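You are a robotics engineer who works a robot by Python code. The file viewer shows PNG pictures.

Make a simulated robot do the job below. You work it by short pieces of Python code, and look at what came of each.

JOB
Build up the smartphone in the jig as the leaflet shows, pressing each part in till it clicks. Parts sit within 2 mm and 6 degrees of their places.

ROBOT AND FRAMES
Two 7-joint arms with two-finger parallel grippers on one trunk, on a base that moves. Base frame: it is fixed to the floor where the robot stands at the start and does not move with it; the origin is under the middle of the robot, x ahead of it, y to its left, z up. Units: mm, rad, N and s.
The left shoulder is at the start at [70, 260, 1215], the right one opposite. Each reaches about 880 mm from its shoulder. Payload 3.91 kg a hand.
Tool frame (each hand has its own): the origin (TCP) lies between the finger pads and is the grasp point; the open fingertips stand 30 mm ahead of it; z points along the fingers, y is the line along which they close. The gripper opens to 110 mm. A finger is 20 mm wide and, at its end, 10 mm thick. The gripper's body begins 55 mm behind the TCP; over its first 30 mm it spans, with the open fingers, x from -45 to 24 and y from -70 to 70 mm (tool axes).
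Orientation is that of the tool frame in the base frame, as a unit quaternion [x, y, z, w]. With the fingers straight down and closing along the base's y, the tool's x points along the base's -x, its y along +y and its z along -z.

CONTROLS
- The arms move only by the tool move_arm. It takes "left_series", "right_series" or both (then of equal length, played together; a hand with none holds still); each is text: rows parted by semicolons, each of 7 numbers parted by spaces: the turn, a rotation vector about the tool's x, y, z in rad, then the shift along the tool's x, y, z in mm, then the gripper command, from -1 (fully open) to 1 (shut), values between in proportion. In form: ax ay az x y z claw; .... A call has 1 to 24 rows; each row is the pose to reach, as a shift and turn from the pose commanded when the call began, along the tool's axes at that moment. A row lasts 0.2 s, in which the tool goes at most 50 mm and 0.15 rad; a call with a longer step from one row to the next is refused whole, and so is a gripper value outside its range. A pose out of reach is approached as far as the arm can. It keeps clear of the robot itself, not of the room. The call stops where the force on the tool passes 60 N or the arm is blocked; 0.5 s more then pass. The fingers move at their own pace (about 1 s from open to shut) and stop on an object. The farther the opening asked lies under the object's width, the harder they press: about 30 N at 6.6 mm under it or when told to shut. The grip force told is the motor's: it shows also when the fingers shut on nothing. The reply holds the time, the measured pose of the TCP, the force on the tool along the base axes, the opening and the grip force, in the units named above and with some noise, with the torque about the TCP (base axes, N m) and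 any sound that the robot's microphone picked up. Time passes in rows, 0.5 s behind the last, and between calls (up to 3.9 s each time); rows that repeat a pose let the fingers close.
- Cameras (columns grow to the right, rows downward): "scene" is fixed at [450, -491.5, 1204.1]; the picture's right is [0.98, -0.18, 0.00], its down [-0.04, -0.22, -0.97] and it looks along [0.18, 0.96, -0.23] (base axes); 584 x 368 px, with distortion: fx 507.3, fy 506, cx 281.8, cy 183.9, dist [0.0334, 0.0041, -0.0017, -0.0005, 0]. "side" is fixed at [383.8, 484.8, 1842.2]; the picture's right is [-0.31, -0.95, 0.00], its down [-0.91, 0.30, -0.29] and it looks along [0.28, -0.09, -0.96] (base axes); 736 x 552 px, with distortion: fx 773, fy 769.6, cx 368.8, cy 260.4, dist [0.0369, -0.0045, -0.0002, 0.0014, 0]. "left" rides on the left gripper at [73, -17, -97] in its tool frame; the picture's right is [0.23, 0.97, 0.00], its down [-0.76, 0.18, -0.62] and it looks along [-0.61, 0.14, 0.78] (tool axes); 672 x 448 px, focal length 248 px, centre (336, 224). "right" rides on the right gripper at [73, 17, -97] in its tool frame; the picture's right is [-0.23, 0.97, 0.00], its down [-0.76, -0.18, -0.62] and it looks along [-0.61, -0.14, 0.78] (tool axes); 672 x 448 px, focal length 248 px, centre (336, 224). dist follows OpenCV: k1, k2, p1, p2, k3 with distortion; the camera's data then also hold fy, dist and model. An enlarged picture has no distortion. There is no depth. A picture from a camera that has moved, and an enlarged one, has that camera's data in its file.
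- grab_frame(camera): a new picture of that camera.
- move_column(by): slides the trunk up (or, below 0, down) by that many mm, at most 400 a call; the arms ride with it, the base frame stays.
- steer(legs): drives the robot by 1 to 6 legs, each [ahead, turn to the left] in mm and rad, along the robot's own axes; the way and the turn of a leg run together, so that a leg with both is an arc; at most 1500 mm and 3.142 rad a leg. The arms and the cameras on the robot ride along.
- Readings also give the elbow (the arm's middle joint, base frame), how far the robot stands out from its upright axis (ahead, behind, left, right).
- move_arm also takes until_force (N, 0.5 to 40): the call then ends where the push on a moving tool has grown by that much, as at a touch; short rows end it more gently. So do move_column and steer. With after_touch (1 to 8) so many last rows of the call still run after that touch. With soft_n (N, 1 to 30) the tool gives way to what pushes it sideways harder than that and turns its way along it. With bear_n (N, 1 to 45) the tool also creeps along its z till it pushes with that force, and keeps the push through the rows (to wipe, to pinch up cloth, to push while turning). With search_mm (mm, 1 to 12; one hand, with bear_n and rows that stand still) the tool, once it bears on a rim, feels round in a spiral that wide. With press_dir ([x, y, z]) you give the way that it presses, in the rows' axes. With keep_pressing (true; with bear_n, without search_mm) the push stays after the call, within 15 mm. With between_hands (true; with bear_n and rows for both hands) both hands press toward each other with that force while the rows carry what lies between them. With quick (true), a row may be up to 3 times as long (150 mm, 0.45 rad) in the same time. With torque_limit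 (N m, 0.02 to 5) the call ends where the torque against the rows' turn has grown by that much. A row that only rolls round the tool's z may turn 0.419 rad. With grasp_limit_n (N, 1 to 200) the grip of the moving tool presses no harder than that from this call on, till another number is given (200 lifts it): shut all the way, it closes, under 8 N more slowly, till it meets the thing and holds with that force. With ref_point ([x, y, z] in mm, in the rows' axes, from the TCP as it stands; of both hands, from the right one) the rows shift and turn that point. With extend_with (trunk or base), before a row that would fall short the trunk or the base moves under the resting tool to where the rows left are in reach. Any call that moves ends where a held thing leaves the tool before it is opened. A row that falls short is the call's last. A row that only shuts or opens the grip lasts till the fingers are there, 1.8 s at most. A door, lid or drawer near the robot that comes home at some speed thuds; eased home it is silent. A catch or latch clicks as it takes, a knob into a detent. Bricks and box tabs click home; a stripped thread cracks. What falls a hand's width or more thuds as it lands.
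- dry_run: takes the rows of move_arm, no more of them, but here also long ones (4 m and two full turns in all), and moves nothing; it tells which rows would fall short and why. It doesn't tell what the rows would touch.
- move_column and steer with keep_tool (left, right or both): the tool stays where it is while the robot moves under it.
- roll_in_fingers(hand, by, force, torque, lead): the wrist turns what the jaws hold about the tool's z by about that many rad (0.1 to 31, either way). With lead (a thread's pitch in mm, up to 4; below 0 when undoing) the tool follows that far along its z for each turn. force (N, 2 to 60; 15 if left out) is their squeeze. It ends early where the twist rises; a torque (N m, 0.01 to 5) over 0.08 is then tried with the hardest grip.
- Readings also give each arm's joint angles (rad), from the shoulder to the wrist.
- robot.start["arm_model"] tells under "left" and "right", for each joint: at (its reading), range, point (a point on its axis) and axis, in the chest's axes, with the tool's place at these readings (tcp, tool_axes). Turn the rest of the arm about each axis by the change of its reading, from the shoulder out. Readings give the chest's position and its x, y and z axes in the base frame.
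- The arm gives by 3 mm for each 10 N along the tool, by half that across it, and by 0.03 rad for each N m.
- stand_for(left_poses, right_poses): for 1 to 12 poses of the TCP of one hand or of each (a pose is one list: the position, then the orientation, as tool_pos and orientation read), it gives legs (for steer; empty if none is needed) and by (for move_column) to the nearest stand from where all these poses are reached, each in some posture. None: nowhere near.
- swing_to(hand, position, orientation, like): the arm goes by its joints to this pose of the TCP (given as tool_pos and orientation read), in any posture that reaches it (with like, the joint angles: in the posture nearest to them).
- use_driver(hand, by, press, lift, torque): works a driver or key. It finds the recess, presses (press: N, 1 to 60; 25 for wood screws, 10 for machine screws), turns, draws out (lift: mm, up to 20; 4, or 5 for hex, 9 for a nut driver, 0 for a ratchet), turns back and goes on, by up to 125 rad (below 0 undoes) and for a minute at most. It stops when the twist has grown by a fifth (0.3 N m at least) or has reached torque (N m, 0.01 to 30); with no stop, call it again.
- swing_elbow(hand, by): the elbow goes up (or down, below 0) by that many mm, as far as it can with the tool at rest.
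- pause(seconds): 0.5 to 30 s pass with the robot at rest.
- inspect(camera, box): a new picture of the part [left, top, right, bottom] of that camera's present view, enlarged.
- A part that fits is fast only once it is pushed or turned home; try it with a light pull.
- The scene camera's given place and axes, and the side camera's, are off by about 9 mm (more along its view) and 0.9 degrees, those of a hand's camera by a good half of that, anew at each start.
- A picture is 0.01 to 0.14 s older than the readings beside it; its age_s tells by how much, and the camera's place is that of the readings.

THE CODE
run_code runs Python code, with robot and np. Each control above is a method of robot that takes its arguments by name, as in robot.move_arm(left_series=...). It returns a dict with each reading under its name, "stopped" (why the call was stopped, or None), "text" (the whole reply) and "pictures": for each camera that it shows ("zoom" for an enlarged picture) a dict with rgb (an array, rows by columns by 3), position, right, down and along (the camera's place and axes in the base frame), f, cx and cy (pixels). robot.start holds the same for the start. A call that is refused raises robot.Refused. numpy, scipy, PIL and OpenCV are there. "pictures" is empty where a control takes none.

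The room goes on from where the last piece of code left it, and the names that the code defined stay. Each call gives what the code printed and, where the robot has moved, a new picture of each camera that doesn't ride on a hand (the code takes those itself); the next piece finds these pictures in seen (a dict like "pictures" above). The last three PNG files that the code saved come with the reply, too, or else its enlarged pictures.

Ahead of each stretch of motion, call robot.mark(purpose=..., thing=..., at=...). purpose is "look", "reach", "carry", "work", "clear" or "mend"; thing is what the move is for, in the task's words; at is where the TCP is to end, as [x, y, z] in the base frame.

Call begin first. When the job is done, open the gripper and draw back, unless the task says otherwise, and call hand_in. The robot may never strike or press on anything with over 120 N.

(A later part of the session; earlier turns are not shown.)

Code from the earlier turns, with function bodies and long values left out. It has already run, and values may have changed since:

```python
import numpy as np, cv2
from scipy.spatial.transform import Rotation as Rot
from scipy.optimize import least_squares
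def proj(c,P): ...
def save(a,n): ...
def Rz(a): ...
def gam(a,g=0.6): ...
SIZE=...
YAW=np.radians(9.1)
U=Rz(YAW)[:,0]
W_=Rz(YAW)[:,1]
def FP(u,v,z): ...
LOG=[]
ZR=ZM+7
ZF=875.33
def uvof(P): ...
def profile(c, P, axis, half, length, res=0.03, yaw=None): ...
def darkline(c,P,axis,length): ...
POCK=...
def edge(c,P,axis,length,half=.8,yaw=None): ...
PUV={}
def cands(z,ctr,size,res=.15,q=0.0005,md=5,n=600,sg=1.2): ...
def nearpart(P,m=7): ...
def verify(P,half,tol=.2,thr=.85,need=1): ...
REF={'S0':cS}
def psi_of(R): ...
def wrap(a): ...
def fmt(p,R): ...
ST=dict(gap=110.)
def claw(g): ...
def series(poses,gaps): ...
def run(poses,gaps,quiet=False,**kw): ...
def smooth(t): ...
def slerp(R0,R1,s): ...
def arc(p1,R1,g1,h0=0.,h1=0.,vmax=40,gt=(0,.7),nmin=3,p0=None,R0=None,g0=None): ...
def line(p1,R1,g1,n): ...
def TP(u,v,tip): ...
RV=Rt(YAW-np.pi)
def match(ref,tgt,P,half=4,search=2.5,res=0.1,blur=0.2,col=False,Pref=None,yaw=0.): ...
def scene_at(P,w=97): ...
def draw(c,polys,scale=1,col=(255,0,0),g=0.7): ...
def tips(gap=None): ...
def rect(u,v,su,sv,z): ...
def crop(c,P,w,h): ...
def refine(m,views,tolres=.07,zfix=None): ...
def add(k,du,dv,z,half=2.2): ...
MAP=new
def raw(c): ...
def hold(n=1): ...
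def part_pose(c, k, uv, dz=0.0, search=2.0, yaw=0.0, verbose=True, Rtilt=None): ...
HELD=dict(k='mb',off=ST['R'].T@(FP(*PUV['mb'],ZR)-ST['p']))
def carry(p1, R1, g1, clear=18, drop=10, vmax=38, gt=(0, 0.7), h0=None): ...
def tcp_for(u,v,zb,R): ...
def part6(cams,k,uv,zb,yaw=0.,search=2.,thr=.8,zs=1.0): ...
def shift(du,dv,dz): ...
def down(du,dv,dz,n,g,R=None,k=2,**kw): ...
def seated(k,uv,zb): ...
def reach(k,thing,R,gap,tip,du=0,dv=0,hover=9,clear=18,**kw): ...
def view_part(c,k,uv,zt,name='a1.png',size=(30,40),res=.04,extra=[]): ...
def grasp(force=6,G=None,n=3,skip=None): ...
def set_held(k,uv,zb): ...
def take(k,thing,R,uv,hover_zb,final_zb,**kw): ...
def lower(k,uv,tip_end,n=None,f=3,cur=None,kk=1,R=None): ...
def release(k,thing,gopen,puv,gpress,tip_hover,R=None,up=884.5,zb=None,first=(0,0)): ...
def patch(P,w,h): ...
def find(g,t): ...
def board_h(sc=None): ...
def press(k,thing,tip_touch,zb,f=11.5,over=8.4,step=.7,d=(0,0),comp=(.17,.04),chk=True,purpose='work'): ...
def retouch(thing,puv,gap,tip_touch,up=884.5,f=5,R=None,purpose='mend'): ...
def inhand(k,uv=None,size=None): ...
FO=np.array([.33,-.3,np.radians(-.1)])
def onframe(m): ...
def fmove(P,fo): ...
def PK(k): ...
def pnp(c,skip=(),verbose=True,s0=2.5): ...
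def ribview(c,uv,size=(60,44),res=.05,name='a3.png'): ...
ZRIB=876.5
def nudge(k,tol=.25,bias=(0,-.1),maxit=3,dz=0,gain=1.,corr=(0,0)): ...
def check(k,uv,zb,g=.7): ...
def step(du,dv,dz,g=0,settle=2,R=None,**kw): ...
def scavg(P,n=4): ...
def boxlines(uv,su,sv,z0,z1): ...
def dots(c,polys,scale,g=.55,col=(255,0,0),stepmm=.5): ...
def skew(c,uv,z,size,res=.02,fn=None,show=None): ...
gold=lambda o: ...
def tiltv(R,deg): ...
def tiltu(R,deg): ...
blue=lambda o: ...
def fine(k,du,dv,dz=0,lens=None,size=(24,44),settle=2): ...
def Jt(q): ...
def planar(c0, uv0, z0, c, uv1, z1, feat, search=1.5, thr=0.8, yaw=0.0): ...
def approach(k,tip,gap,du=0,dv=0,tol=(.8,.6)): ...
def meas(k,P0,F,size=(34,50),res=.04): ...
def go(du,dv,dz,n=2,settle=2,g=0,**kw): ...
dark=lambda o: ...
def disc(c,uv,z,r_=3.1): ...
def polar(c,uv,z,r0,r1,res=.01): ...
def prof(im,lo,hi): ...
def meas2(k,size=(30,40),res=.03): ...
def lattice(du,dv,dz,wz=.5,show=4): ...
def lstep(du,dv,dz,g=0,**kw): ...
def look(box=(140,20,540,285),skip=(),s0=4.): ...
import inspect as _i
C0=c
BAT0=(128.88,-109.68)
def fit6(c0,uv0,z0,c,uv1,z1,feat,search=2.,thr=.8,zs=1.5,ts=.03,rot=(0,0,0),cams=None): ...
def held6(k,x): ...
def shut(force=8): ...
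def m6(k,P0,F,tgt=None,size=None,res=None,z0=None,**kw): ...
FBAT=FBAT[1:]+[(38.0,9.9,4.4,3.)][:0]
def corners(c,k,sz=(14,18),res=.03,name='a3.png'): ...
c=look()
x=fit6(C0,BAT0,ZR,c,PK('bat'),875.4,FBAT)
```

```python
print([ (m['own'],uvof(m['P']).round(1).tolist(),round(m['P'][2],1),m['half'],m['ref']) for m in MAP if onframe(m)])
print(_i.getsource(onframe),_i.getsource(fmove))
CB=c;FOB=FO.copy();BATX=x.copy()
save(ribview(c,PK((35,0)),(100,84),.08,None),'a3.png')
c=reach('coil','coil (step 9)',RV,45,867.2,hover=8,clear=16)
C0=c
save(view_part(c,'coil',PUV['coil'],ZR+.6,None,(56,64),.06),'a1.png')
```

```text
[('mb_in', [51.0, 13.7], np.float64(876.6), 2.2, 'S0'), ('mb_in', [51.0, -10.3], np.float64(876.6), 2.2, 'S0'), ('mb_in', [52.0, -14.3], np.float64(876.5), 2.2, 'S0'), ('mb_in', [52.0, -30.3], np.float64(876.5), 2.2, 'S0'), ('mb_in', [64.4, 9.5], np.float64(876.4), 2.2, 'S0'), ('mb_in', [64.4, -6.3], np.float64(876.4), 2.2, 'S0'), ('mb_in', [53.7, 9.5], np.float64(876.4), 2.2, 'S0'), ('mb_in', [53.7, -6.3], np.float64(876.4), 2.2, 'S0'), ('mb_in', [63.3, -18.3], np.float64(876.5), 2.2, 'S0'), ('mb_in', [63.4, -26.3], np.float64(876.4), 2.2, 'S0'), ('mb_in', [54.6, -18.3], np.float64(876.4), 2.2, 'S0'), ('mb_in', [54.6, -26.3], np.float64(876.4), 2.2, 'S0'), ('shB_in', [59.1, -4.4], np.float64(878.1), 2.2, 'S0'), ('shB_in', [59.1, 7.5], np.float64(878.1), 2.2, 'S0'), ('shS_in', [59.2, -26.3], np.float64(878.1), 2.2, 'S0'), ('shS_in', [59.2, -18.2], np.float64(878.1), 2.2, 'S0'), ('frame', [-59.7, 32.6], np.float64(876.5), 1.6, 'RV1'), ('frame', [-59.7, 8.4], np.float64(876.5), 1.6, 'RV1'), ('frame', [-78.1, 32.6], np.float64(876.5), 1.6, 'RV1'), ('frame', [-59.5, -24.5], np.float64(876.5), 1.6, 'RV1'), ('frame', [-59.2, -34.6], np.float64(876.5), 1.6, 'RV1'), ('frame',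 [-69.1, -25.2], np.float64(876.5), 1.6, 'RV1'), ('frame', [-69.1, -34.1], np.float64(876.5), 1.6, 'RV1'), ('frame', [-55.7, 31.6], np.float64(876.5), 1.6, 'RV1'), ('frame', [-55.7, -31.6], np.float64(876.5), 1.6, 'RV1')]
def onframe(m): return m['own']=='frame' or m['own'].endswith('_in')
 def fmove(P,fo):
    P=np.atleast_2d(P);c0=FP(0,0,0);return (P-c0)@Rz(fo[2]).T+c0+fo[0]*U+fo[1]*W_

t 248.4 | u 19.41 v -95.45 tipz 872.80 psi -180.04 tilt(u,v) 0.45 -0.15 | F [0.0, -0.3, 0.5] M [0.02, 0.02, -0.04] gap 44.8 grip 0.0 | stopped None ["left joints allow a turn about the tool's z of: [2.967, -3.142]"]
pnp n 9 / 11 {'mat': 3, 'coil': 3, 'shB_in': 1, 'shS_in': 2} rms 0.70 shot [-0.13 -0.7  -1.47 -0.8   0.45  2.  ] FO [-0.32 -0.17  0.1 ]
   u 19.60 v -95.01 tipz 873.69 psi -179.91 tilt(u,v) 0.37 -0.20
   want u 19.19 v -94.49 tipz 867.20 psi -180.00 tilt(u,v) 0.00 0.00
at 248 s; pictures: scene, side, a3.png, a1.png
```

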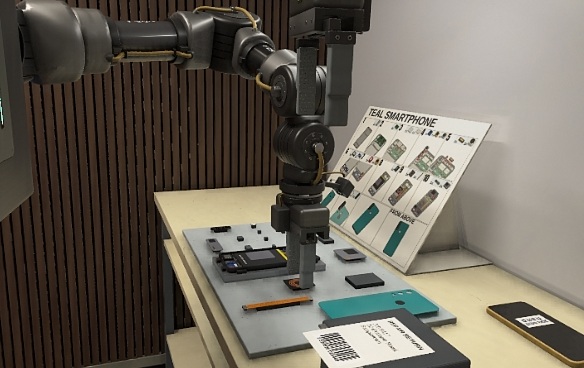

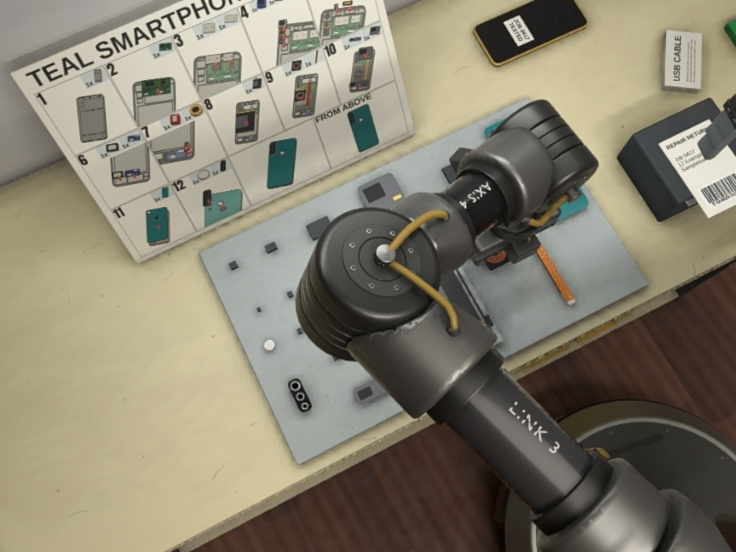

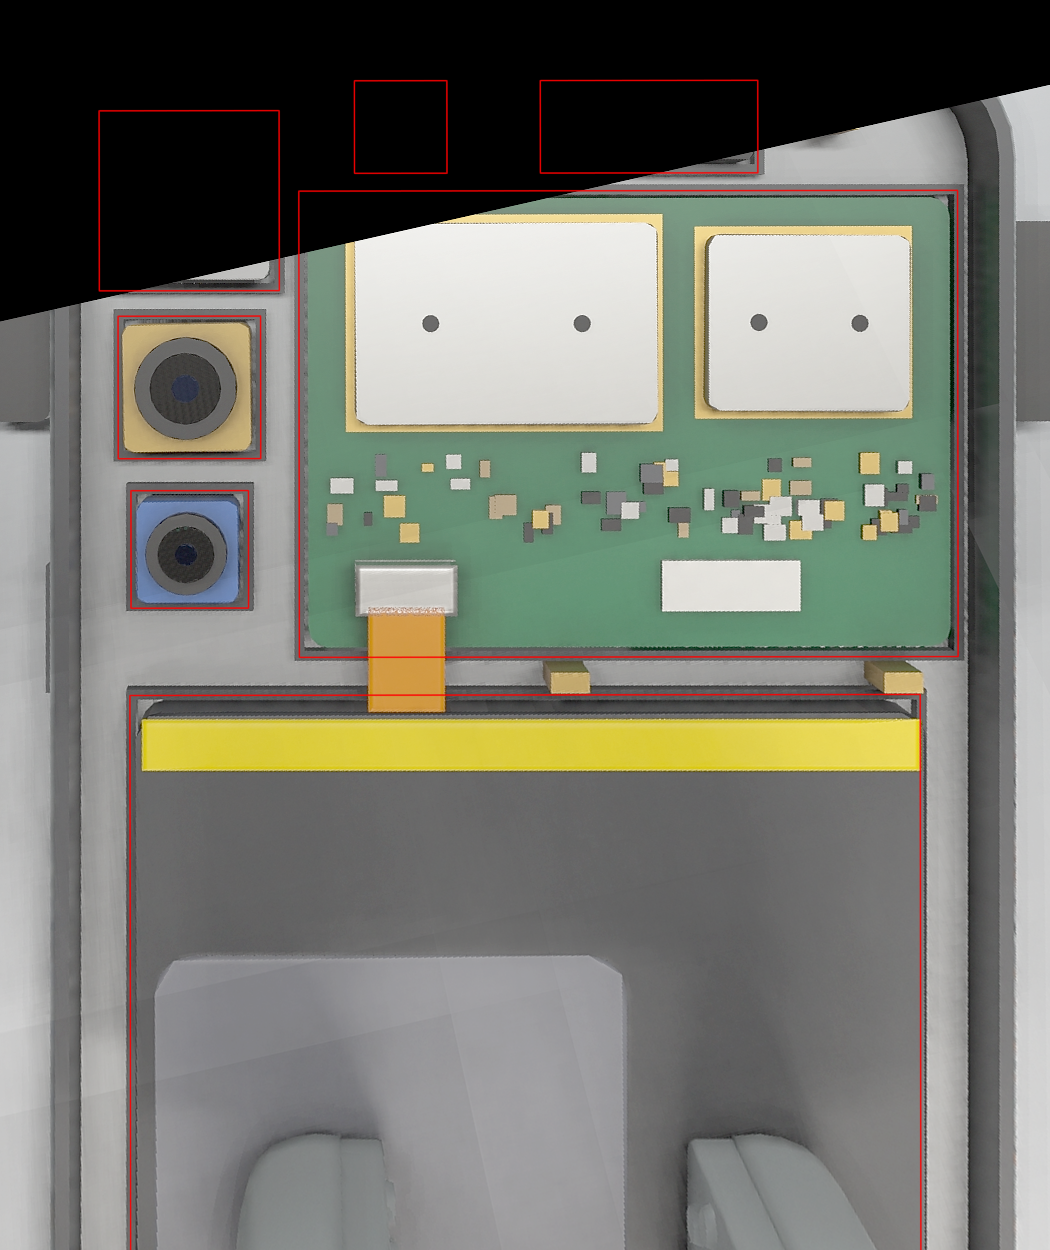

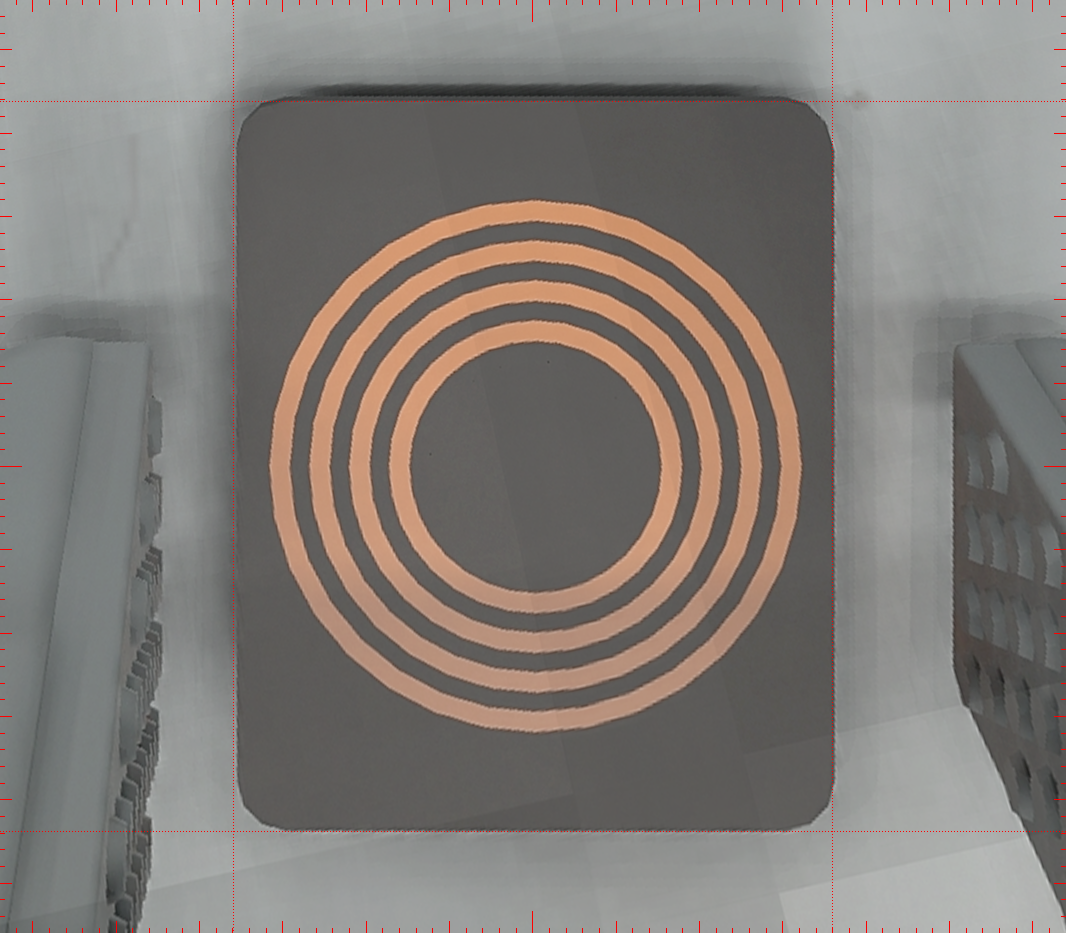

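```python
COIL0=(19.19,-94.70)
def direct6(c0,uv0,z0,c,x,dz,mask,fn,res=.1,blurs=(.8,.3),prior=(3,3,3,.15,.15,.05),name=None):
    # photometric 6-DoF fit of a flat printed face; mask(du,dv) -> bool
    S=SIZE[HELD['k']] if 'k' in HELD else (50,50)
    a=np.arange(-S[0]/2-1,S[0]/2+1,res)[::-1];b=np.arange(-S[1]/2-1,S[1]/2+1,res)[::-1];A,B=np.meshgrid(a,b,indexing='ij');m=mask(A,B)
    L=A.reshape(-1,1)*U+B.reshape(-1,1)*W_+[0,0,dz]
    def samp(c,img,P):
        q=proj(c,P).astype(np.float32).reshape(*A.shape,2);return cv2.remap(img,q[...,0],q[...,1],cv2.INTER_LINEAR)
    i0=fn(c0['rgb'].astype(np.float32));i1=fn(c['rgb'].astype(np.float32));x0=np.array(x,float);x=x0.copy()
    def nrm(g,bl):
        g=cv2.GaussianBlur(g,(0,0),bl/res);g=g-cv2.GaussianBlur(g,(0,0),max(1.2,2.5*bl)/res);g=g[m][::3];return (g-g.mean())/g.std()
    for bl in blurs:
        T=nrm(samp(c0,i0,FP(*uv0,z0)+L),bl)
        def f(x): return np.r_[(nrm(samp(c,i1,x[:3]+L@Rot.from_rotvec(x[3:]).as_matrix().T),bl)-T)*(20/np.sqrt(len(T)))*5,(x-x0)/prior]
        st=np.array([.05,.05,.1,.004,.004,.003])
        sol=least_squares(f,x,jac=lambda x:np.stack([(f(x+d)-f(x-d))/(2*d.sum()) for d in np.diag(st)],1),x_scale=st,max_nfev=12);x=sol.x
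    print('direct6 uv',uvof(x[:3]),'zb %.2f'%x[2],'rot u,v,z',np.degrees(Rz(-YAW)@x[3:]),'resid %.2f'%(np.linalg.norm(sol.fun[:-6])/100))
    if name:
        q=proj(c,x[:3]+L@Rot.from_rotvec(x[3:]).as_matrix().T).astype(np.float32).reshape(*A.shape,2);o=gam(cv2.remap(c['rgb'],q[...,0],q[...,1],cv2.INTER_CUBIC),.7)
        q=proj(c0,FP(*uv0,z0)+L).astype(np.float32).reshape(*A.shape,2);o0=gam(cv2.remap(c0['rgb'],q[...,0],q[...,1],cv2.INTER_CUBIC),.7)
        save(np.hstack([o0,o]),name)
    return x
orange=lambda g:(g[...,0]-g[...,2])/(g.sum(2)+60)
MCOIL=lambda A,B:(np.hypot(A,B)<16.8)&(np.hypot(A,B)>6)&(np.abs(B)<15.5)
c=approach('coil',867.2,41,dv=-.2,tol=(.3,.3))
HELD.clear();HELD['k']='coil'
x=direct6(C0,COIL0,ZR,c,np.r_[FP(*COIL0,ZR),0,0,0],.6,MCOIL,orange,name='a1.png');print('off',ST['R'].T@(x[:3]-ST['p']))
```

```text
t 249.4 | u 18.06 v -94.43 tipz 865.60 psi -180.04 tilt(u,v) 0.46 -0.04 | F [0.0, -0.2, -0.4] M [-0.01, 0.01, -0.01] gap 40.9 grip 0.0 | stopped None ["left joints allow a turn about the tool's z of: [2.967, -3.142]"]
pnp n 9 / 11 {'mat': 3, 'coil': 3, 'shB_in': 1, 'shS_in': 2} rms 0.64 shot [-0.43 -0.72  0.34 -0.02  0.44  1.7 ] FO [-0.36 -0.1   0.12]
   u 19.16 v -94.45 tipz 867.25 psi -179.91 tilt(u,v) 0.38 -0.09
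   want [ 19.19 -94.69] 867.2
direct6 uv [ 19.22 -94.68] zb 867.49 rot u,v,z [ 0.05 -0.04  0.05] resid 0.05
off [-0.14  0.18 29.76]
at 249 s; pictures: scene, side, a1.png
```

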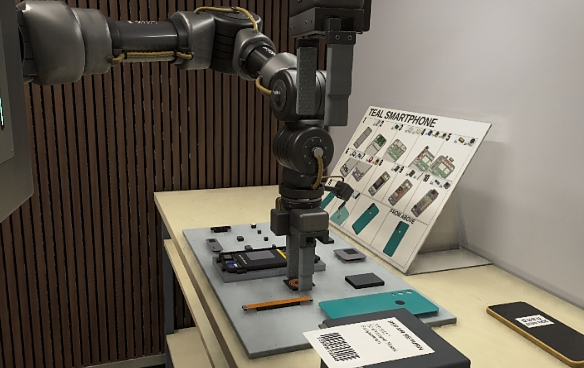

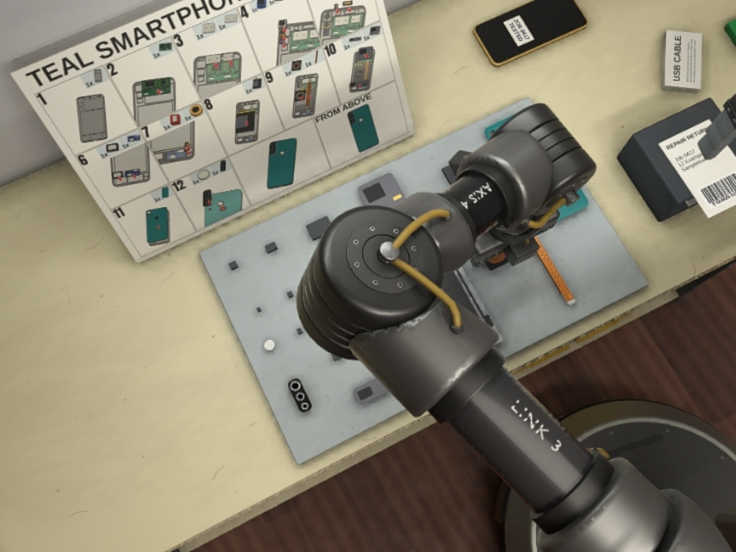

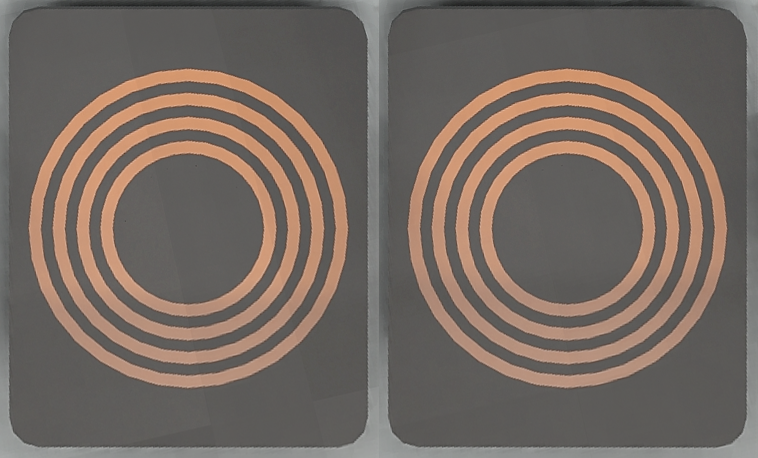

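```python
c=shut(7)
x=direct6(C0,COIL0,ZR,c,np.r_[FP(*COIL0,ZR),0,0,0],.6,MCOIL,orange,name='a1.png');held6('coil',x)
sc=scene_at(x[:3]);save(crop(sc,x[:3],300,160)['rgb'] if isinstance(crop(sc,x[:3],300,160),dict) and 0 else draw(crop(sc,x[:3],300,160),[rect(*uvof(x[:3]),*SIZE['coil'],x[2]+.6)],3.5),'a2.png')
```

```text
t 250.4 | u 18.31 v -94.77 tipz 865.40 psi -180.04 tilt(u,v) 0.33 -0.14 | F [-0.2, -0.8, -0.6] M [-0.05, 0.04, 0.0] gap 35.4 grip 8.1 | stopped None ["left joints allow a turn about the tool's z of: [2.967, -3.142]"]
pnp n 6 / 7 {'mat': 3, 'shB_in': 1, 'shS_in': 2} rms 0.67 shot [ 0.17 -0.34  0.1   0.05  0.2   1.71] FO [-0.33 -0.13  0.11]
   u 19.37 v -94.91 tipz 867.12 psi -179.93 tilt(u,v) 0.33 -0.09
direct6 uv [ 19.24 -94.91] zb 867.69 rot u,v,z [ 1.29 -0.   -0.22] resid 0.07
held off [-0.3  -0.04 29.43]
at 250 s; pictures: scene, side, a1.png, a2.png
```

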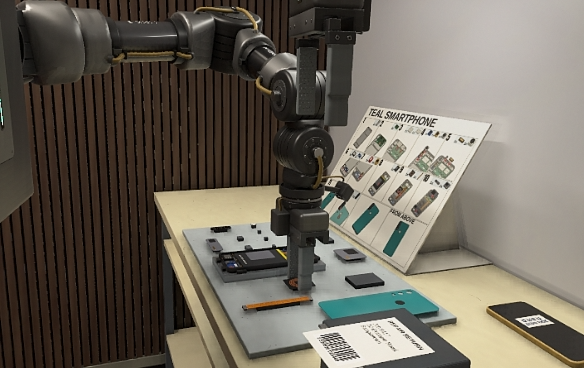

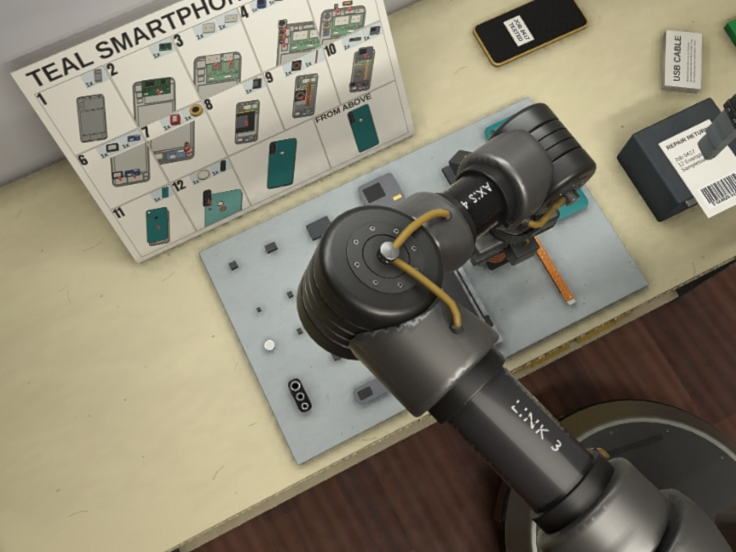

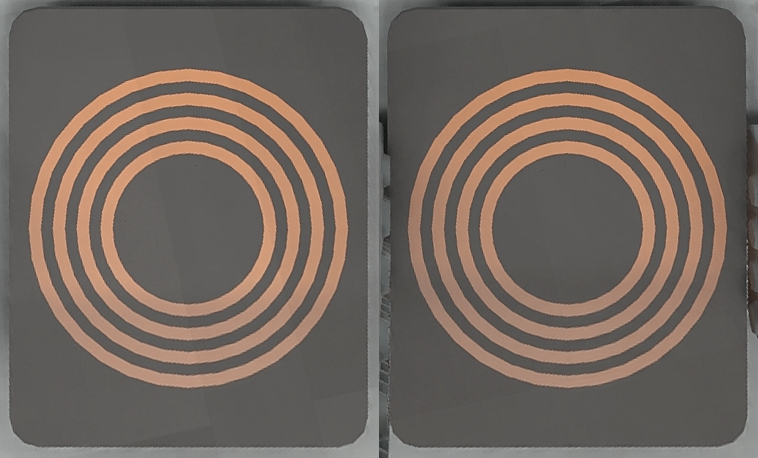

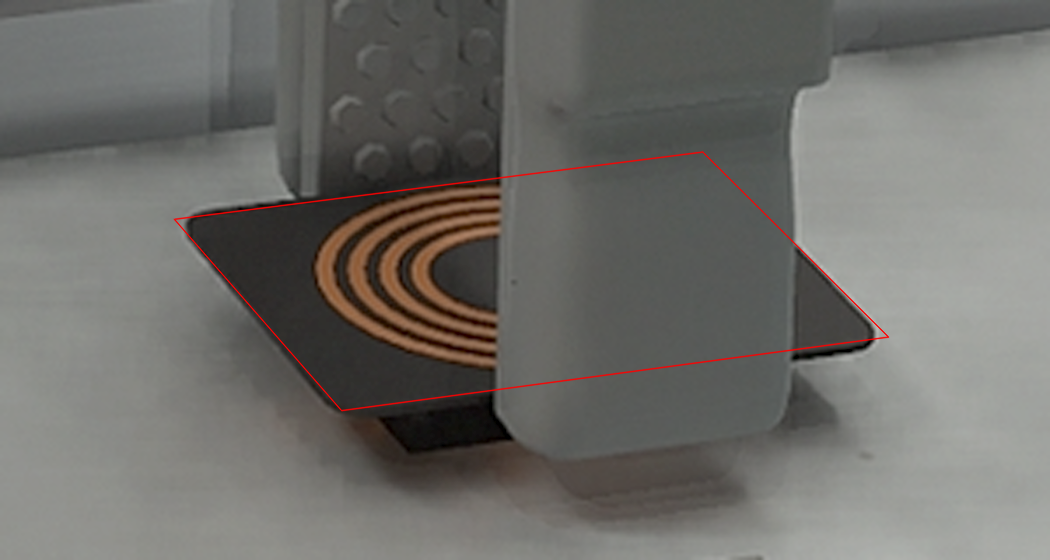

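```python
REF['RV2']=CB
def addframe(ref,fo,uv,z,half,own='frame'):
    Pref=FP(*uv,z);c0=FP(0,0,0);P=(Pref-c0-fo[0]*U-fo[1]*W_)@Rz(fo[2])+c0
    MAP.append(dict(own=own,P=P,Pref=Pref,half=half,ref=ref))
ctr=uvof(fmove(FP(35,0,0),FOB)[0]);cam=CB['position']
def frompx(px,py,z,ctr=ctr,res=.08,shape=(1250,1050),c=CB):
    P=FP(ctr[0]-(py-(shape[0]-1)/2)*res,ctr[1]-(px-(shape[1]-1)/2)*res,ZRIB);d=P-c['position'];return uvof(c['position']+d*(z-c['position'][2])/d[2])
for px,py,z,h in [(675,585,877.1,2.6),(788,585,877.1,2.6),(395,510,876.9,3),(630,495,876.9,3),(780,505,876.9,3),(885,500,876.9,2.6),(186,553,879.85,2.2),(185,388,880.65,2.5)]:
    q=frompx(px,py,z);print(q);addframe('RV2',FOB,q,z,h,'top_in')
print('board connector centre',frompx(731.5,586,877.1),'size',(801-662)*.08,(611-561)*.08)
print('posts',frompx(570,683,880.3),frompx(903,683,880.3))
POCK['coil']=(-12.57,10.85);FO[:]=FOB
def d6(k,uv0,dz,mask,fn,tgt=None,name='a1.png',**kw):
    c=look();Pb=ST['p']+ST['R']@HELD['off'];rot=Rot.from_matrix(ST['R']@HELD['Rp']).as_rotvec()
    x=direct6(C0,uv0,ZR,c,np.r_[Pb,rot],dz,mask,fn,name=name,**kw);ST['x']=x
    t=PK(k) if tgt is None else tgt;ST['e']=t-uvof(x[:3])
    print('   by offset',uvof(Pb),'zb %.2f'%Pb[2],'| target',t,'to go',ST['e'],'yaw to go %.2f'%np.degrees(FO[2]-x[5]),'| off now',ST['R'].T@(x[:3]-ST['p']));return c
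G=tcp_for(*PK('coil'),885.2,RV)
robot.mark(purpose='carry',thing='coil (step 9)',at=[float(x) for x in tcp_for(*PK('coil'),883.7,RV)])
ps,gs=carry(G,RV,0,clear=16,drop=8,vmax=30);r=run(ps+[ps[-1]],gs+[0])
c=d6('coil',COIL0,.6,MCOIL,orange)
save(ribview(c,PK((0,0)),(130,90),.1,None),'a3.png')
```

```text
[ 38.01 -12.12]
[ 38.01 -21.12]
[43.96 10.18]
[45.15 -8.57]
[ 44.36 -20.53]
[ 44.76 -28.91]
[41.   26.61]
[53.93 26.62]
board connector centre [ 37.93 -16.62] size 11.120000000000001 4.0
posts [30.97 -3.29] [ 30.97 -29.19]
t 252.7 | u -13.05 v 12.94 tipz 883.30 psi -180.04 tilt(u,v) -0.23 0.02 | F [0.0, 0.2, -0.5] M [0.0, 0.02, 0.0] gap 35.4 grip 8.0 | stopped None ["left joints allow a turn about the tool's z of: [2.793, -3.142]"]
pnp n 23 / 23 {'mat': 9, 'bc': 2, 'jig': 1, 'shB_in': 2, 'shS_in': 2, 'top_in': 7} rms 0.65 shot [-0.14  0.08  0.82 -0.16 -0.67  0.24] FO [-0.27 -0.27  0.08]
   u -11.64 v 11.19 tipz 884.87 psi -179.92 tilt(u,v) -0.05 0.12
direct6 uv [-11.96  11.3 ] zb 885.44 rot u,v,z [1.52 0.39 0.14] resid 0.07
   by offset [-11.96  11.3 ] zb 885.44 | target [-12.85  10.57] to go [-0.89 -0.73] yaw to go -0.06 | off now [-0.3  -0.04 29.43]
at 253 s; pictures: scene, side, a1.png, a3.png
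```

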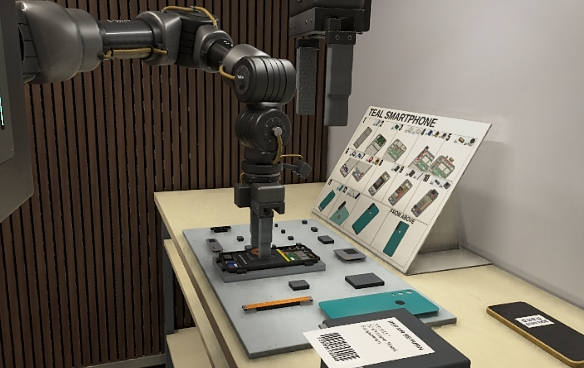

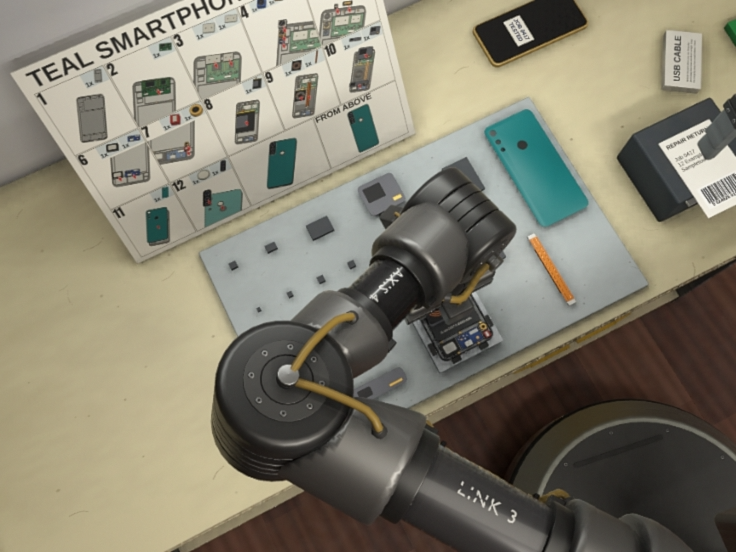

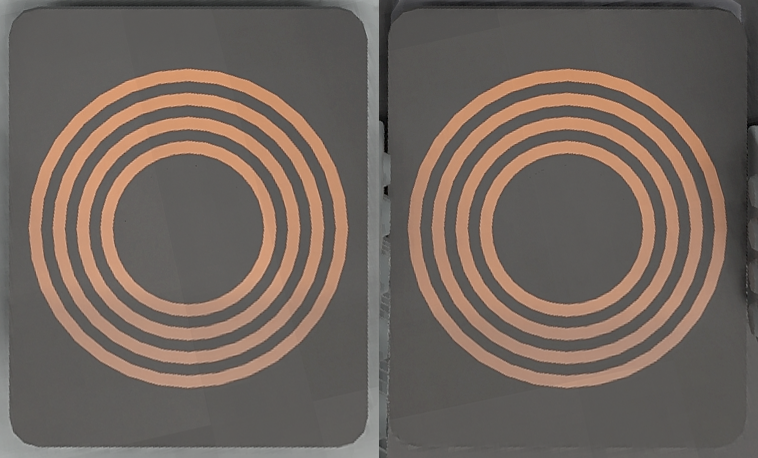

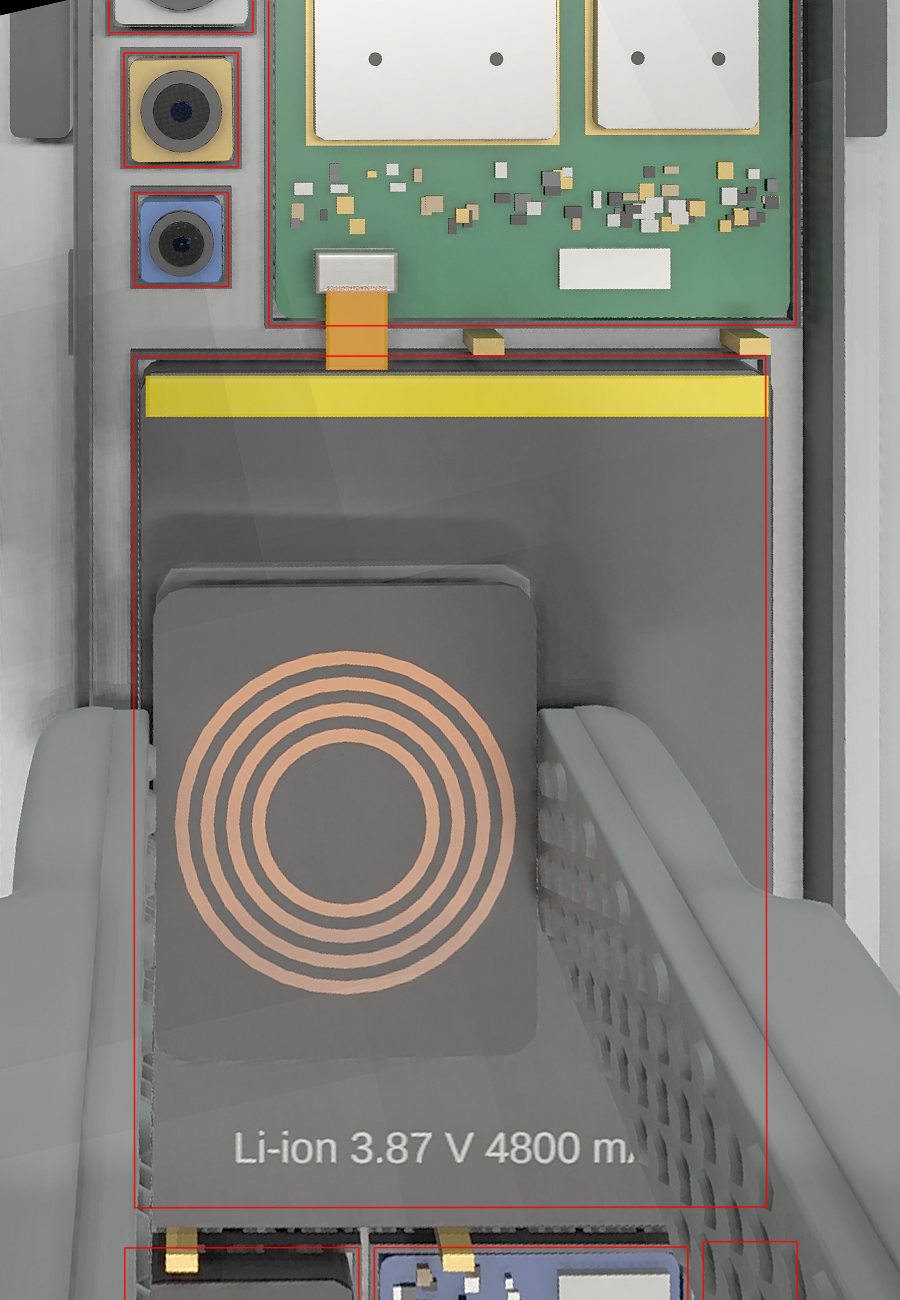

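```python
go(-.75,-.4,-1.6);c=d6('coil',COIL0,.6,MCOIL,orange)
```

```text
t 253.6 | u -12.21 v 11.90 tipz 882.00 psi -180.04 tilt(u,v) -0.23 0.02 | F [0.9, 0.4, -0.1] M [0.03, -0.03, -0.01] gap 35.4 grip 7.7 | stopped None ["left joints allow a turn about the tool's z of: [2.793, -3.142]"]
   mean F [0.04, -0.05, -0.34]
pnp n 23 / 24 {'mat': 9, 'bc': 2, 'shB_in': 2, 'shS_in': 2, 'top_in': 8} rms 0.52 shot [ 0.04 -0.09 -1.35 -0.24  0.37  1.9 ] FO [-0.24 -0.27  0.08]
   u -12.28 v 10.07 tipz 883.52 psi -179.91 tilt(u,v) -0.04 0.09
direct6 uv [-12.6   10.16] zb 884.09 rot u,v,z [1.49 0.39 0.13] resid 0.07
   by offset [-12.59  10.16] zb 884.10 | target [-12.82  10.56] to go [-0.22  0.4 ] yaw to go -0.05 | off now [-0.31 -0.05 29.44]
at 254 s; pictures: scene, side, a1.png
```

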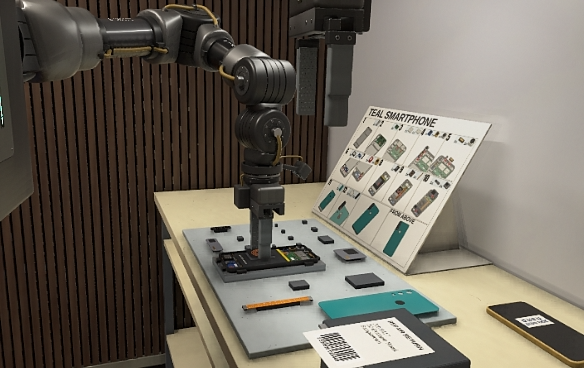

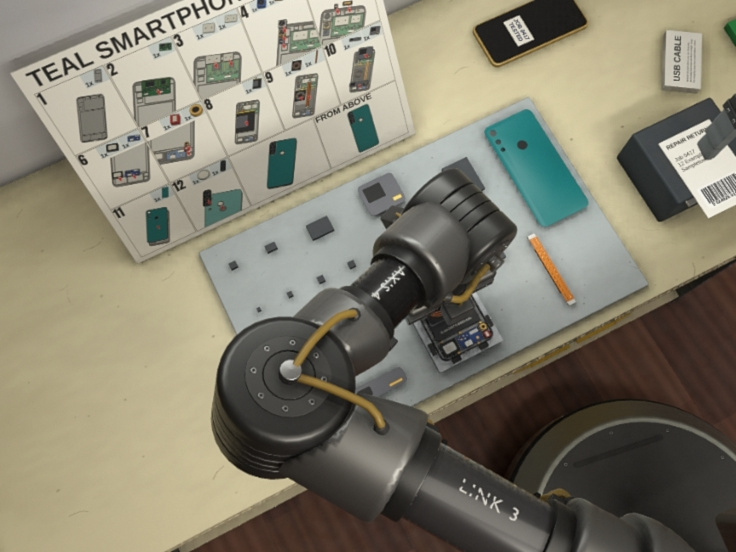

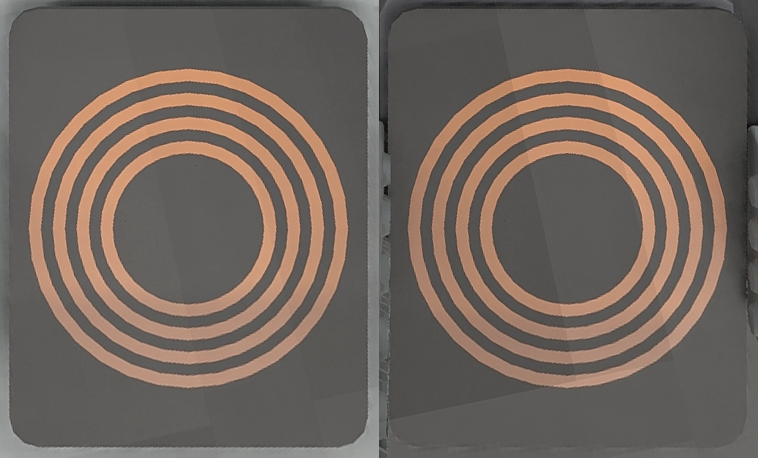

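```python
R0=ST['R'];p0=ST['p'].copy();G=TP(*(PK('coil')+[0,-.5]),885.6)
robot.mark(purpose='clear',thing='coil (step 9)',at=[float(x) for x in G])
r=run([(p0,R0),(p0+[0,0,2.],R0),(G+[0,0,.8],R0)],[41,41,41],grasp_limit_n=8)
c=look();x=direct6(C0,COIL0,ZR,c,np.r_[FP(*PK('coil'),881.2),0,0,0],.6,MCOIL,orange,name='a1.png');print(PK('coil'))
```

```text
t 254.7 | u -13.99 v 10.87 tipz 885.30 psi -180.04 tilt(u,v) -0.24 -0.10 | F [0.4, -0.1, 0.0] M [0.0, 0.02, -0.02] gap 41.5 grip 0.0 | stopped None ["left joints allow a turn about the tool's z of: [2.793, -3.142]"]
pnp n 23 / 23 {'mat': 8, 'bc': 2, 'jig': 1, 'shB_in': 2, 'shS_in': 2, 'frame': 1, 'top_in': 7} rms 0.65 shot [ 0.69 -0.23 -1.06  0.63 -0.53  2.08] FO [-0.26 -0.22  0.06]
   u -13.73 v 10.47 tipz 887.29 psi -179.93 tilt(u,v) -0.02 0.06
direct6 uv [-13.01  10.53] zb 881.14 rot u,v,z [0.15 0.07 0.22] resid 0.08
[-12.84  10.62]
at 255 s; pictures: scene, side, a1.png
```

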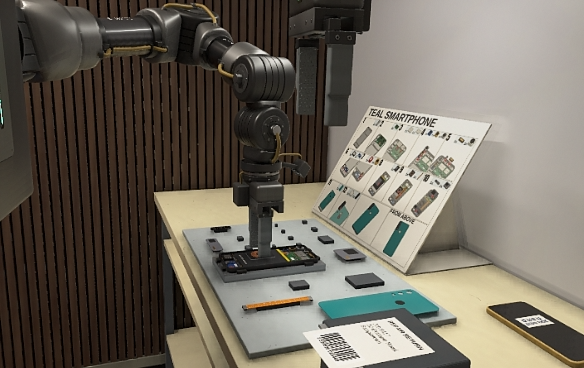

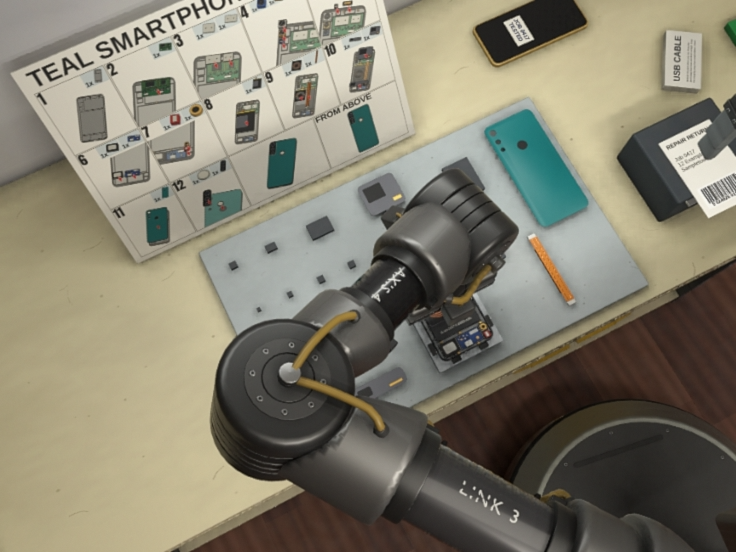

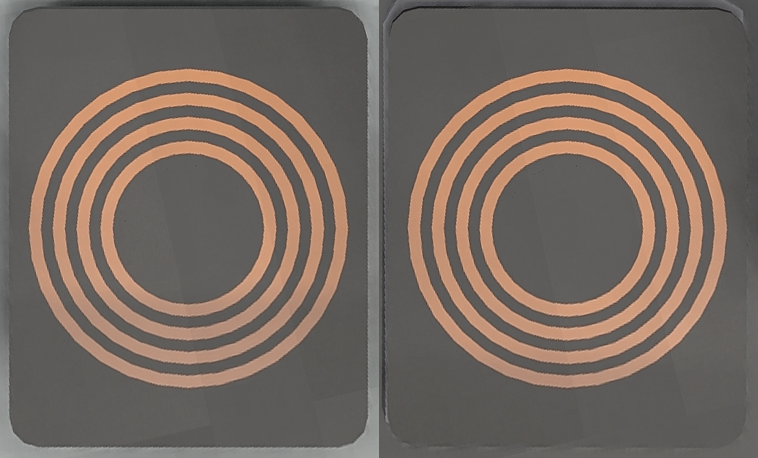

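```python
def press2(thing,puv,gap,tip_touch,f=8,over=7,step=.55,comp=(.12,.03),pre=2,purpose='work',R=None):
    R=ST['R'] if R is None else R;G=TP(*puv,tip_touch-1.4)
    robot.mark(purpose=purpose,thing=thing,at=[float(x) for x in G])
    p0=ST['p'].copy();top=TP(*puv,tip_touch+1.6);ps=[];gs=[]
    if p0[2]>top[2]+.5 or abs(gap-ST['gap'])>1:
        for i in range(pre):
            t=(i+1)/pre;ps.append((np.r_[(p0+(top-p0)*t)[:2],p0[2]+(min(top[2]+.8,p0[2])-p0[2])*t],R));gs.append(gap)
        if abs(gap-ST['gap'])>12: ps.append(ps[-1]);gs.append(gap)
        run(ps,gs,grasp_limit_n=200);z0=ps[-1][0][2]-30
    else: z0=p0[2]-30
    ps=[];n0=int(np.ceil(max(0,z0-tip_touch-.3)/1.3))
    for i in range(n0): ps.append((TP(*puv,z0+(tip_touch+.3-z0)*(i+1)/n0),R))
    o=0
    while o<over-1e-6:
        o=min(over,o+(.9 if o<1.7 else step));ps.append((TP(puv[0]+comp[0]*o,puv[1]+comp[1]*o,tip_touch-o),R))
    r=run(ps,[gap]*len(ps),until_force=f)
    ST['heard']=[l for l in r['text'].split('\n') if 'heard' in l];print('HEARD',ST['heard'],len(ps),'rows');return look()
c=press2('coil (step 9)',(-13.0,10.5),10,883.1,f=8,over=8)
save(view_part(c,'coil',PK('coil'),880.4,None,(60,70),.07),'a1.png')
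```

```text
t 255.9 | u -12.23 v 9.88 tipz 884.60 psi -180.04 tilt(u,v) -0.24 -0.10 | F [-0.7, 1.2, 0.1] M [0.01, 0.03, 0.02] gap 10.5 grip 0.0 | stopped None ["left joints allow a turn about the tool's z of: [2.793, -3.142]"]
t 258.4 | u -13.57 v 11.00 tipz 879.90 psi -180.04 tilt(u,v) -0.24 -0.10 | F [-0.6, 0.1, 0.8] M [0.0, -0.04, 0.0] gap 10.5 grip 0.0 | stopped stopped in row 10 (left hand): the force on the tool changed by as much as was asked; the commanded pose now lies on the row's line, as far along as the tool got ["left joints allow a turn about the tool's z of: [2.793, -3.142]", 'heard: snap', "stopped in row 10 (left hand): the force on the tool changed by as much as was asked; the commanded pose now lies on the row's line, as far along as the tool got"]
HEARD ['heard: snap'] 16 rows
pnp n 24 / 25 {'mat': 10, 'bc': 2, 'shB_in': 2, 'shS_in': 2, 'top_in': 8} rms 0.50 shot [ 0.41 -0.24  2.67 -0.52 -0.75  2.23] FO [-0.21 -0.29  0.07]
   u -12.86 v 10.43 tipz 881.68 psi -179.96 tilt(u,v) -0.06 0.06
at 258 s; pictures: scene, side, a1.png
```

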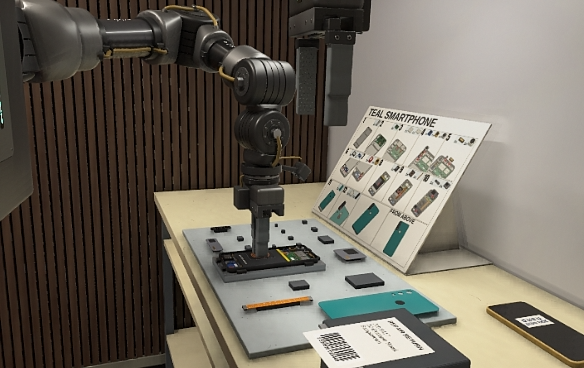

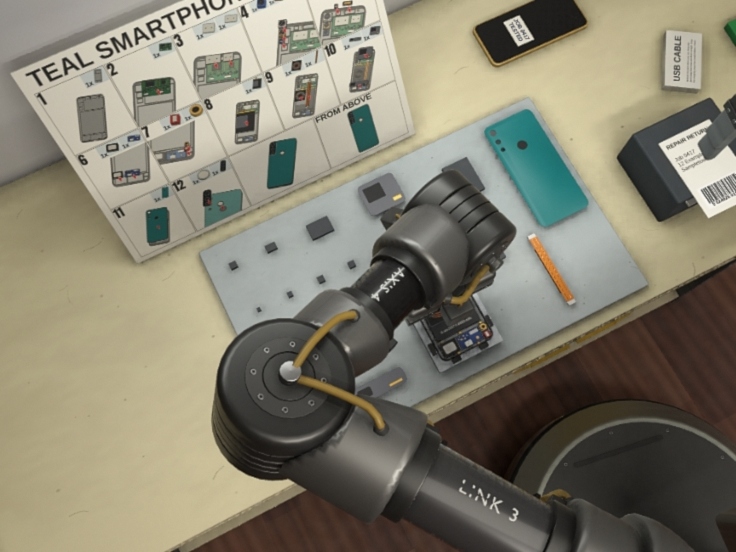

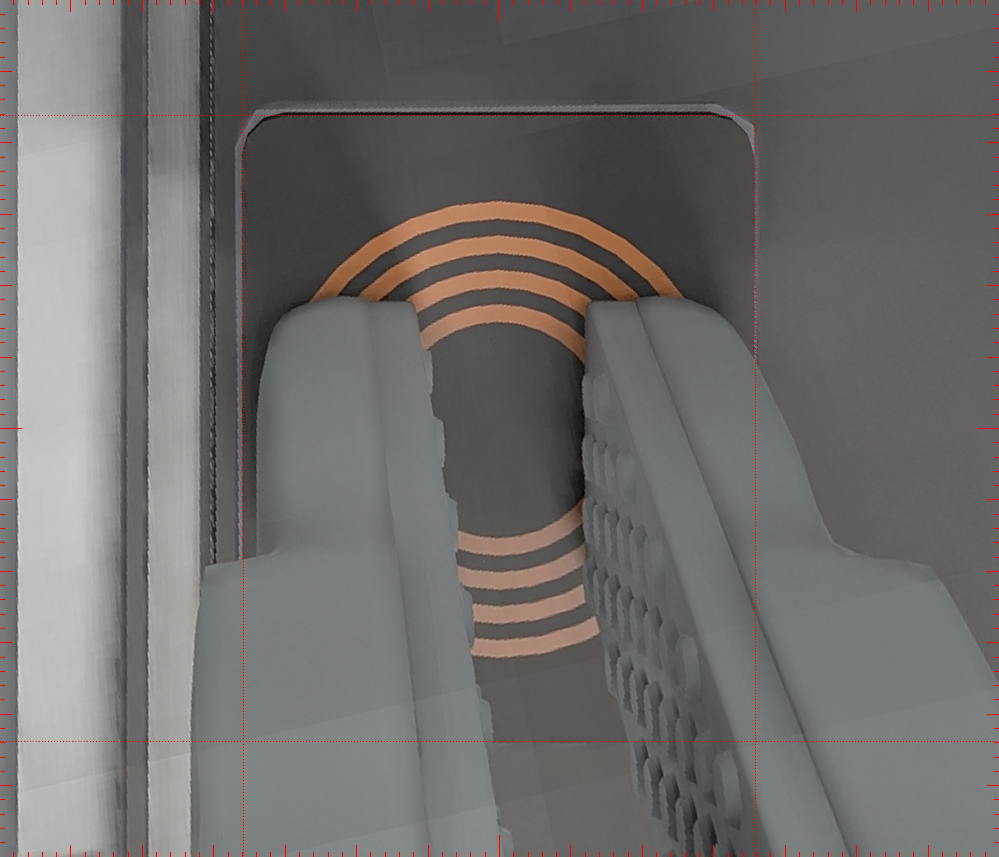

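```python
FOC=FO.copy()
G=TP(*PUV['flex'],875.2);ps,gs=carry(G,RV,21,clear=16,gt=(.12,.7));print(robot.dry_run(left_series=series(ps,gs))['text'])
c=reach('flex','flex cable (step 9)',RV,21,867.2,hover=8,clear=16)
C0=c
save(view_part(c,'flex',PUV['flex'],ZR+.4,None,(124,50),.09),'a1.png')
P=FP(*PUV['flex'],ZR);sc=scene_at(P);save(draw(crop(sc,P,560,220),[rect(*PUV['flex'],*SIZE['flex'],ZR+.4)],2.5),'a2.png')
```

```text
every row is in reach
t 260.9 | u -34.97 v -147.91 tipz 873.40 psi -179.93 tilt(u,v) -0.35 -0.09 | F [0.0, -0.1, 0.4] M [0.02, 0.0, 0.02] gap 21.2 grip 0.0 | stopped None ["left joints allow a turn about the tool's z of: [3.142, -2.793]"]
pnp n 9 / 9 {'mat': 9} rms 0.33 shot [ 1.23 -0.62  1.8   0.87  0.46  1.3 ] FO [-0.21 -0.29  0.07]
   u -35.10 v -148.67 tipz 874.84 psi -179.95 tilt(u,v) -0.32 -0.09
   want u -35.59 v -149.38 tipz 867.20 psi -180.00 tilt(u,v) 0.00 0.00
at 261 s; pictures: scene, side, a1.png, a2.png
```

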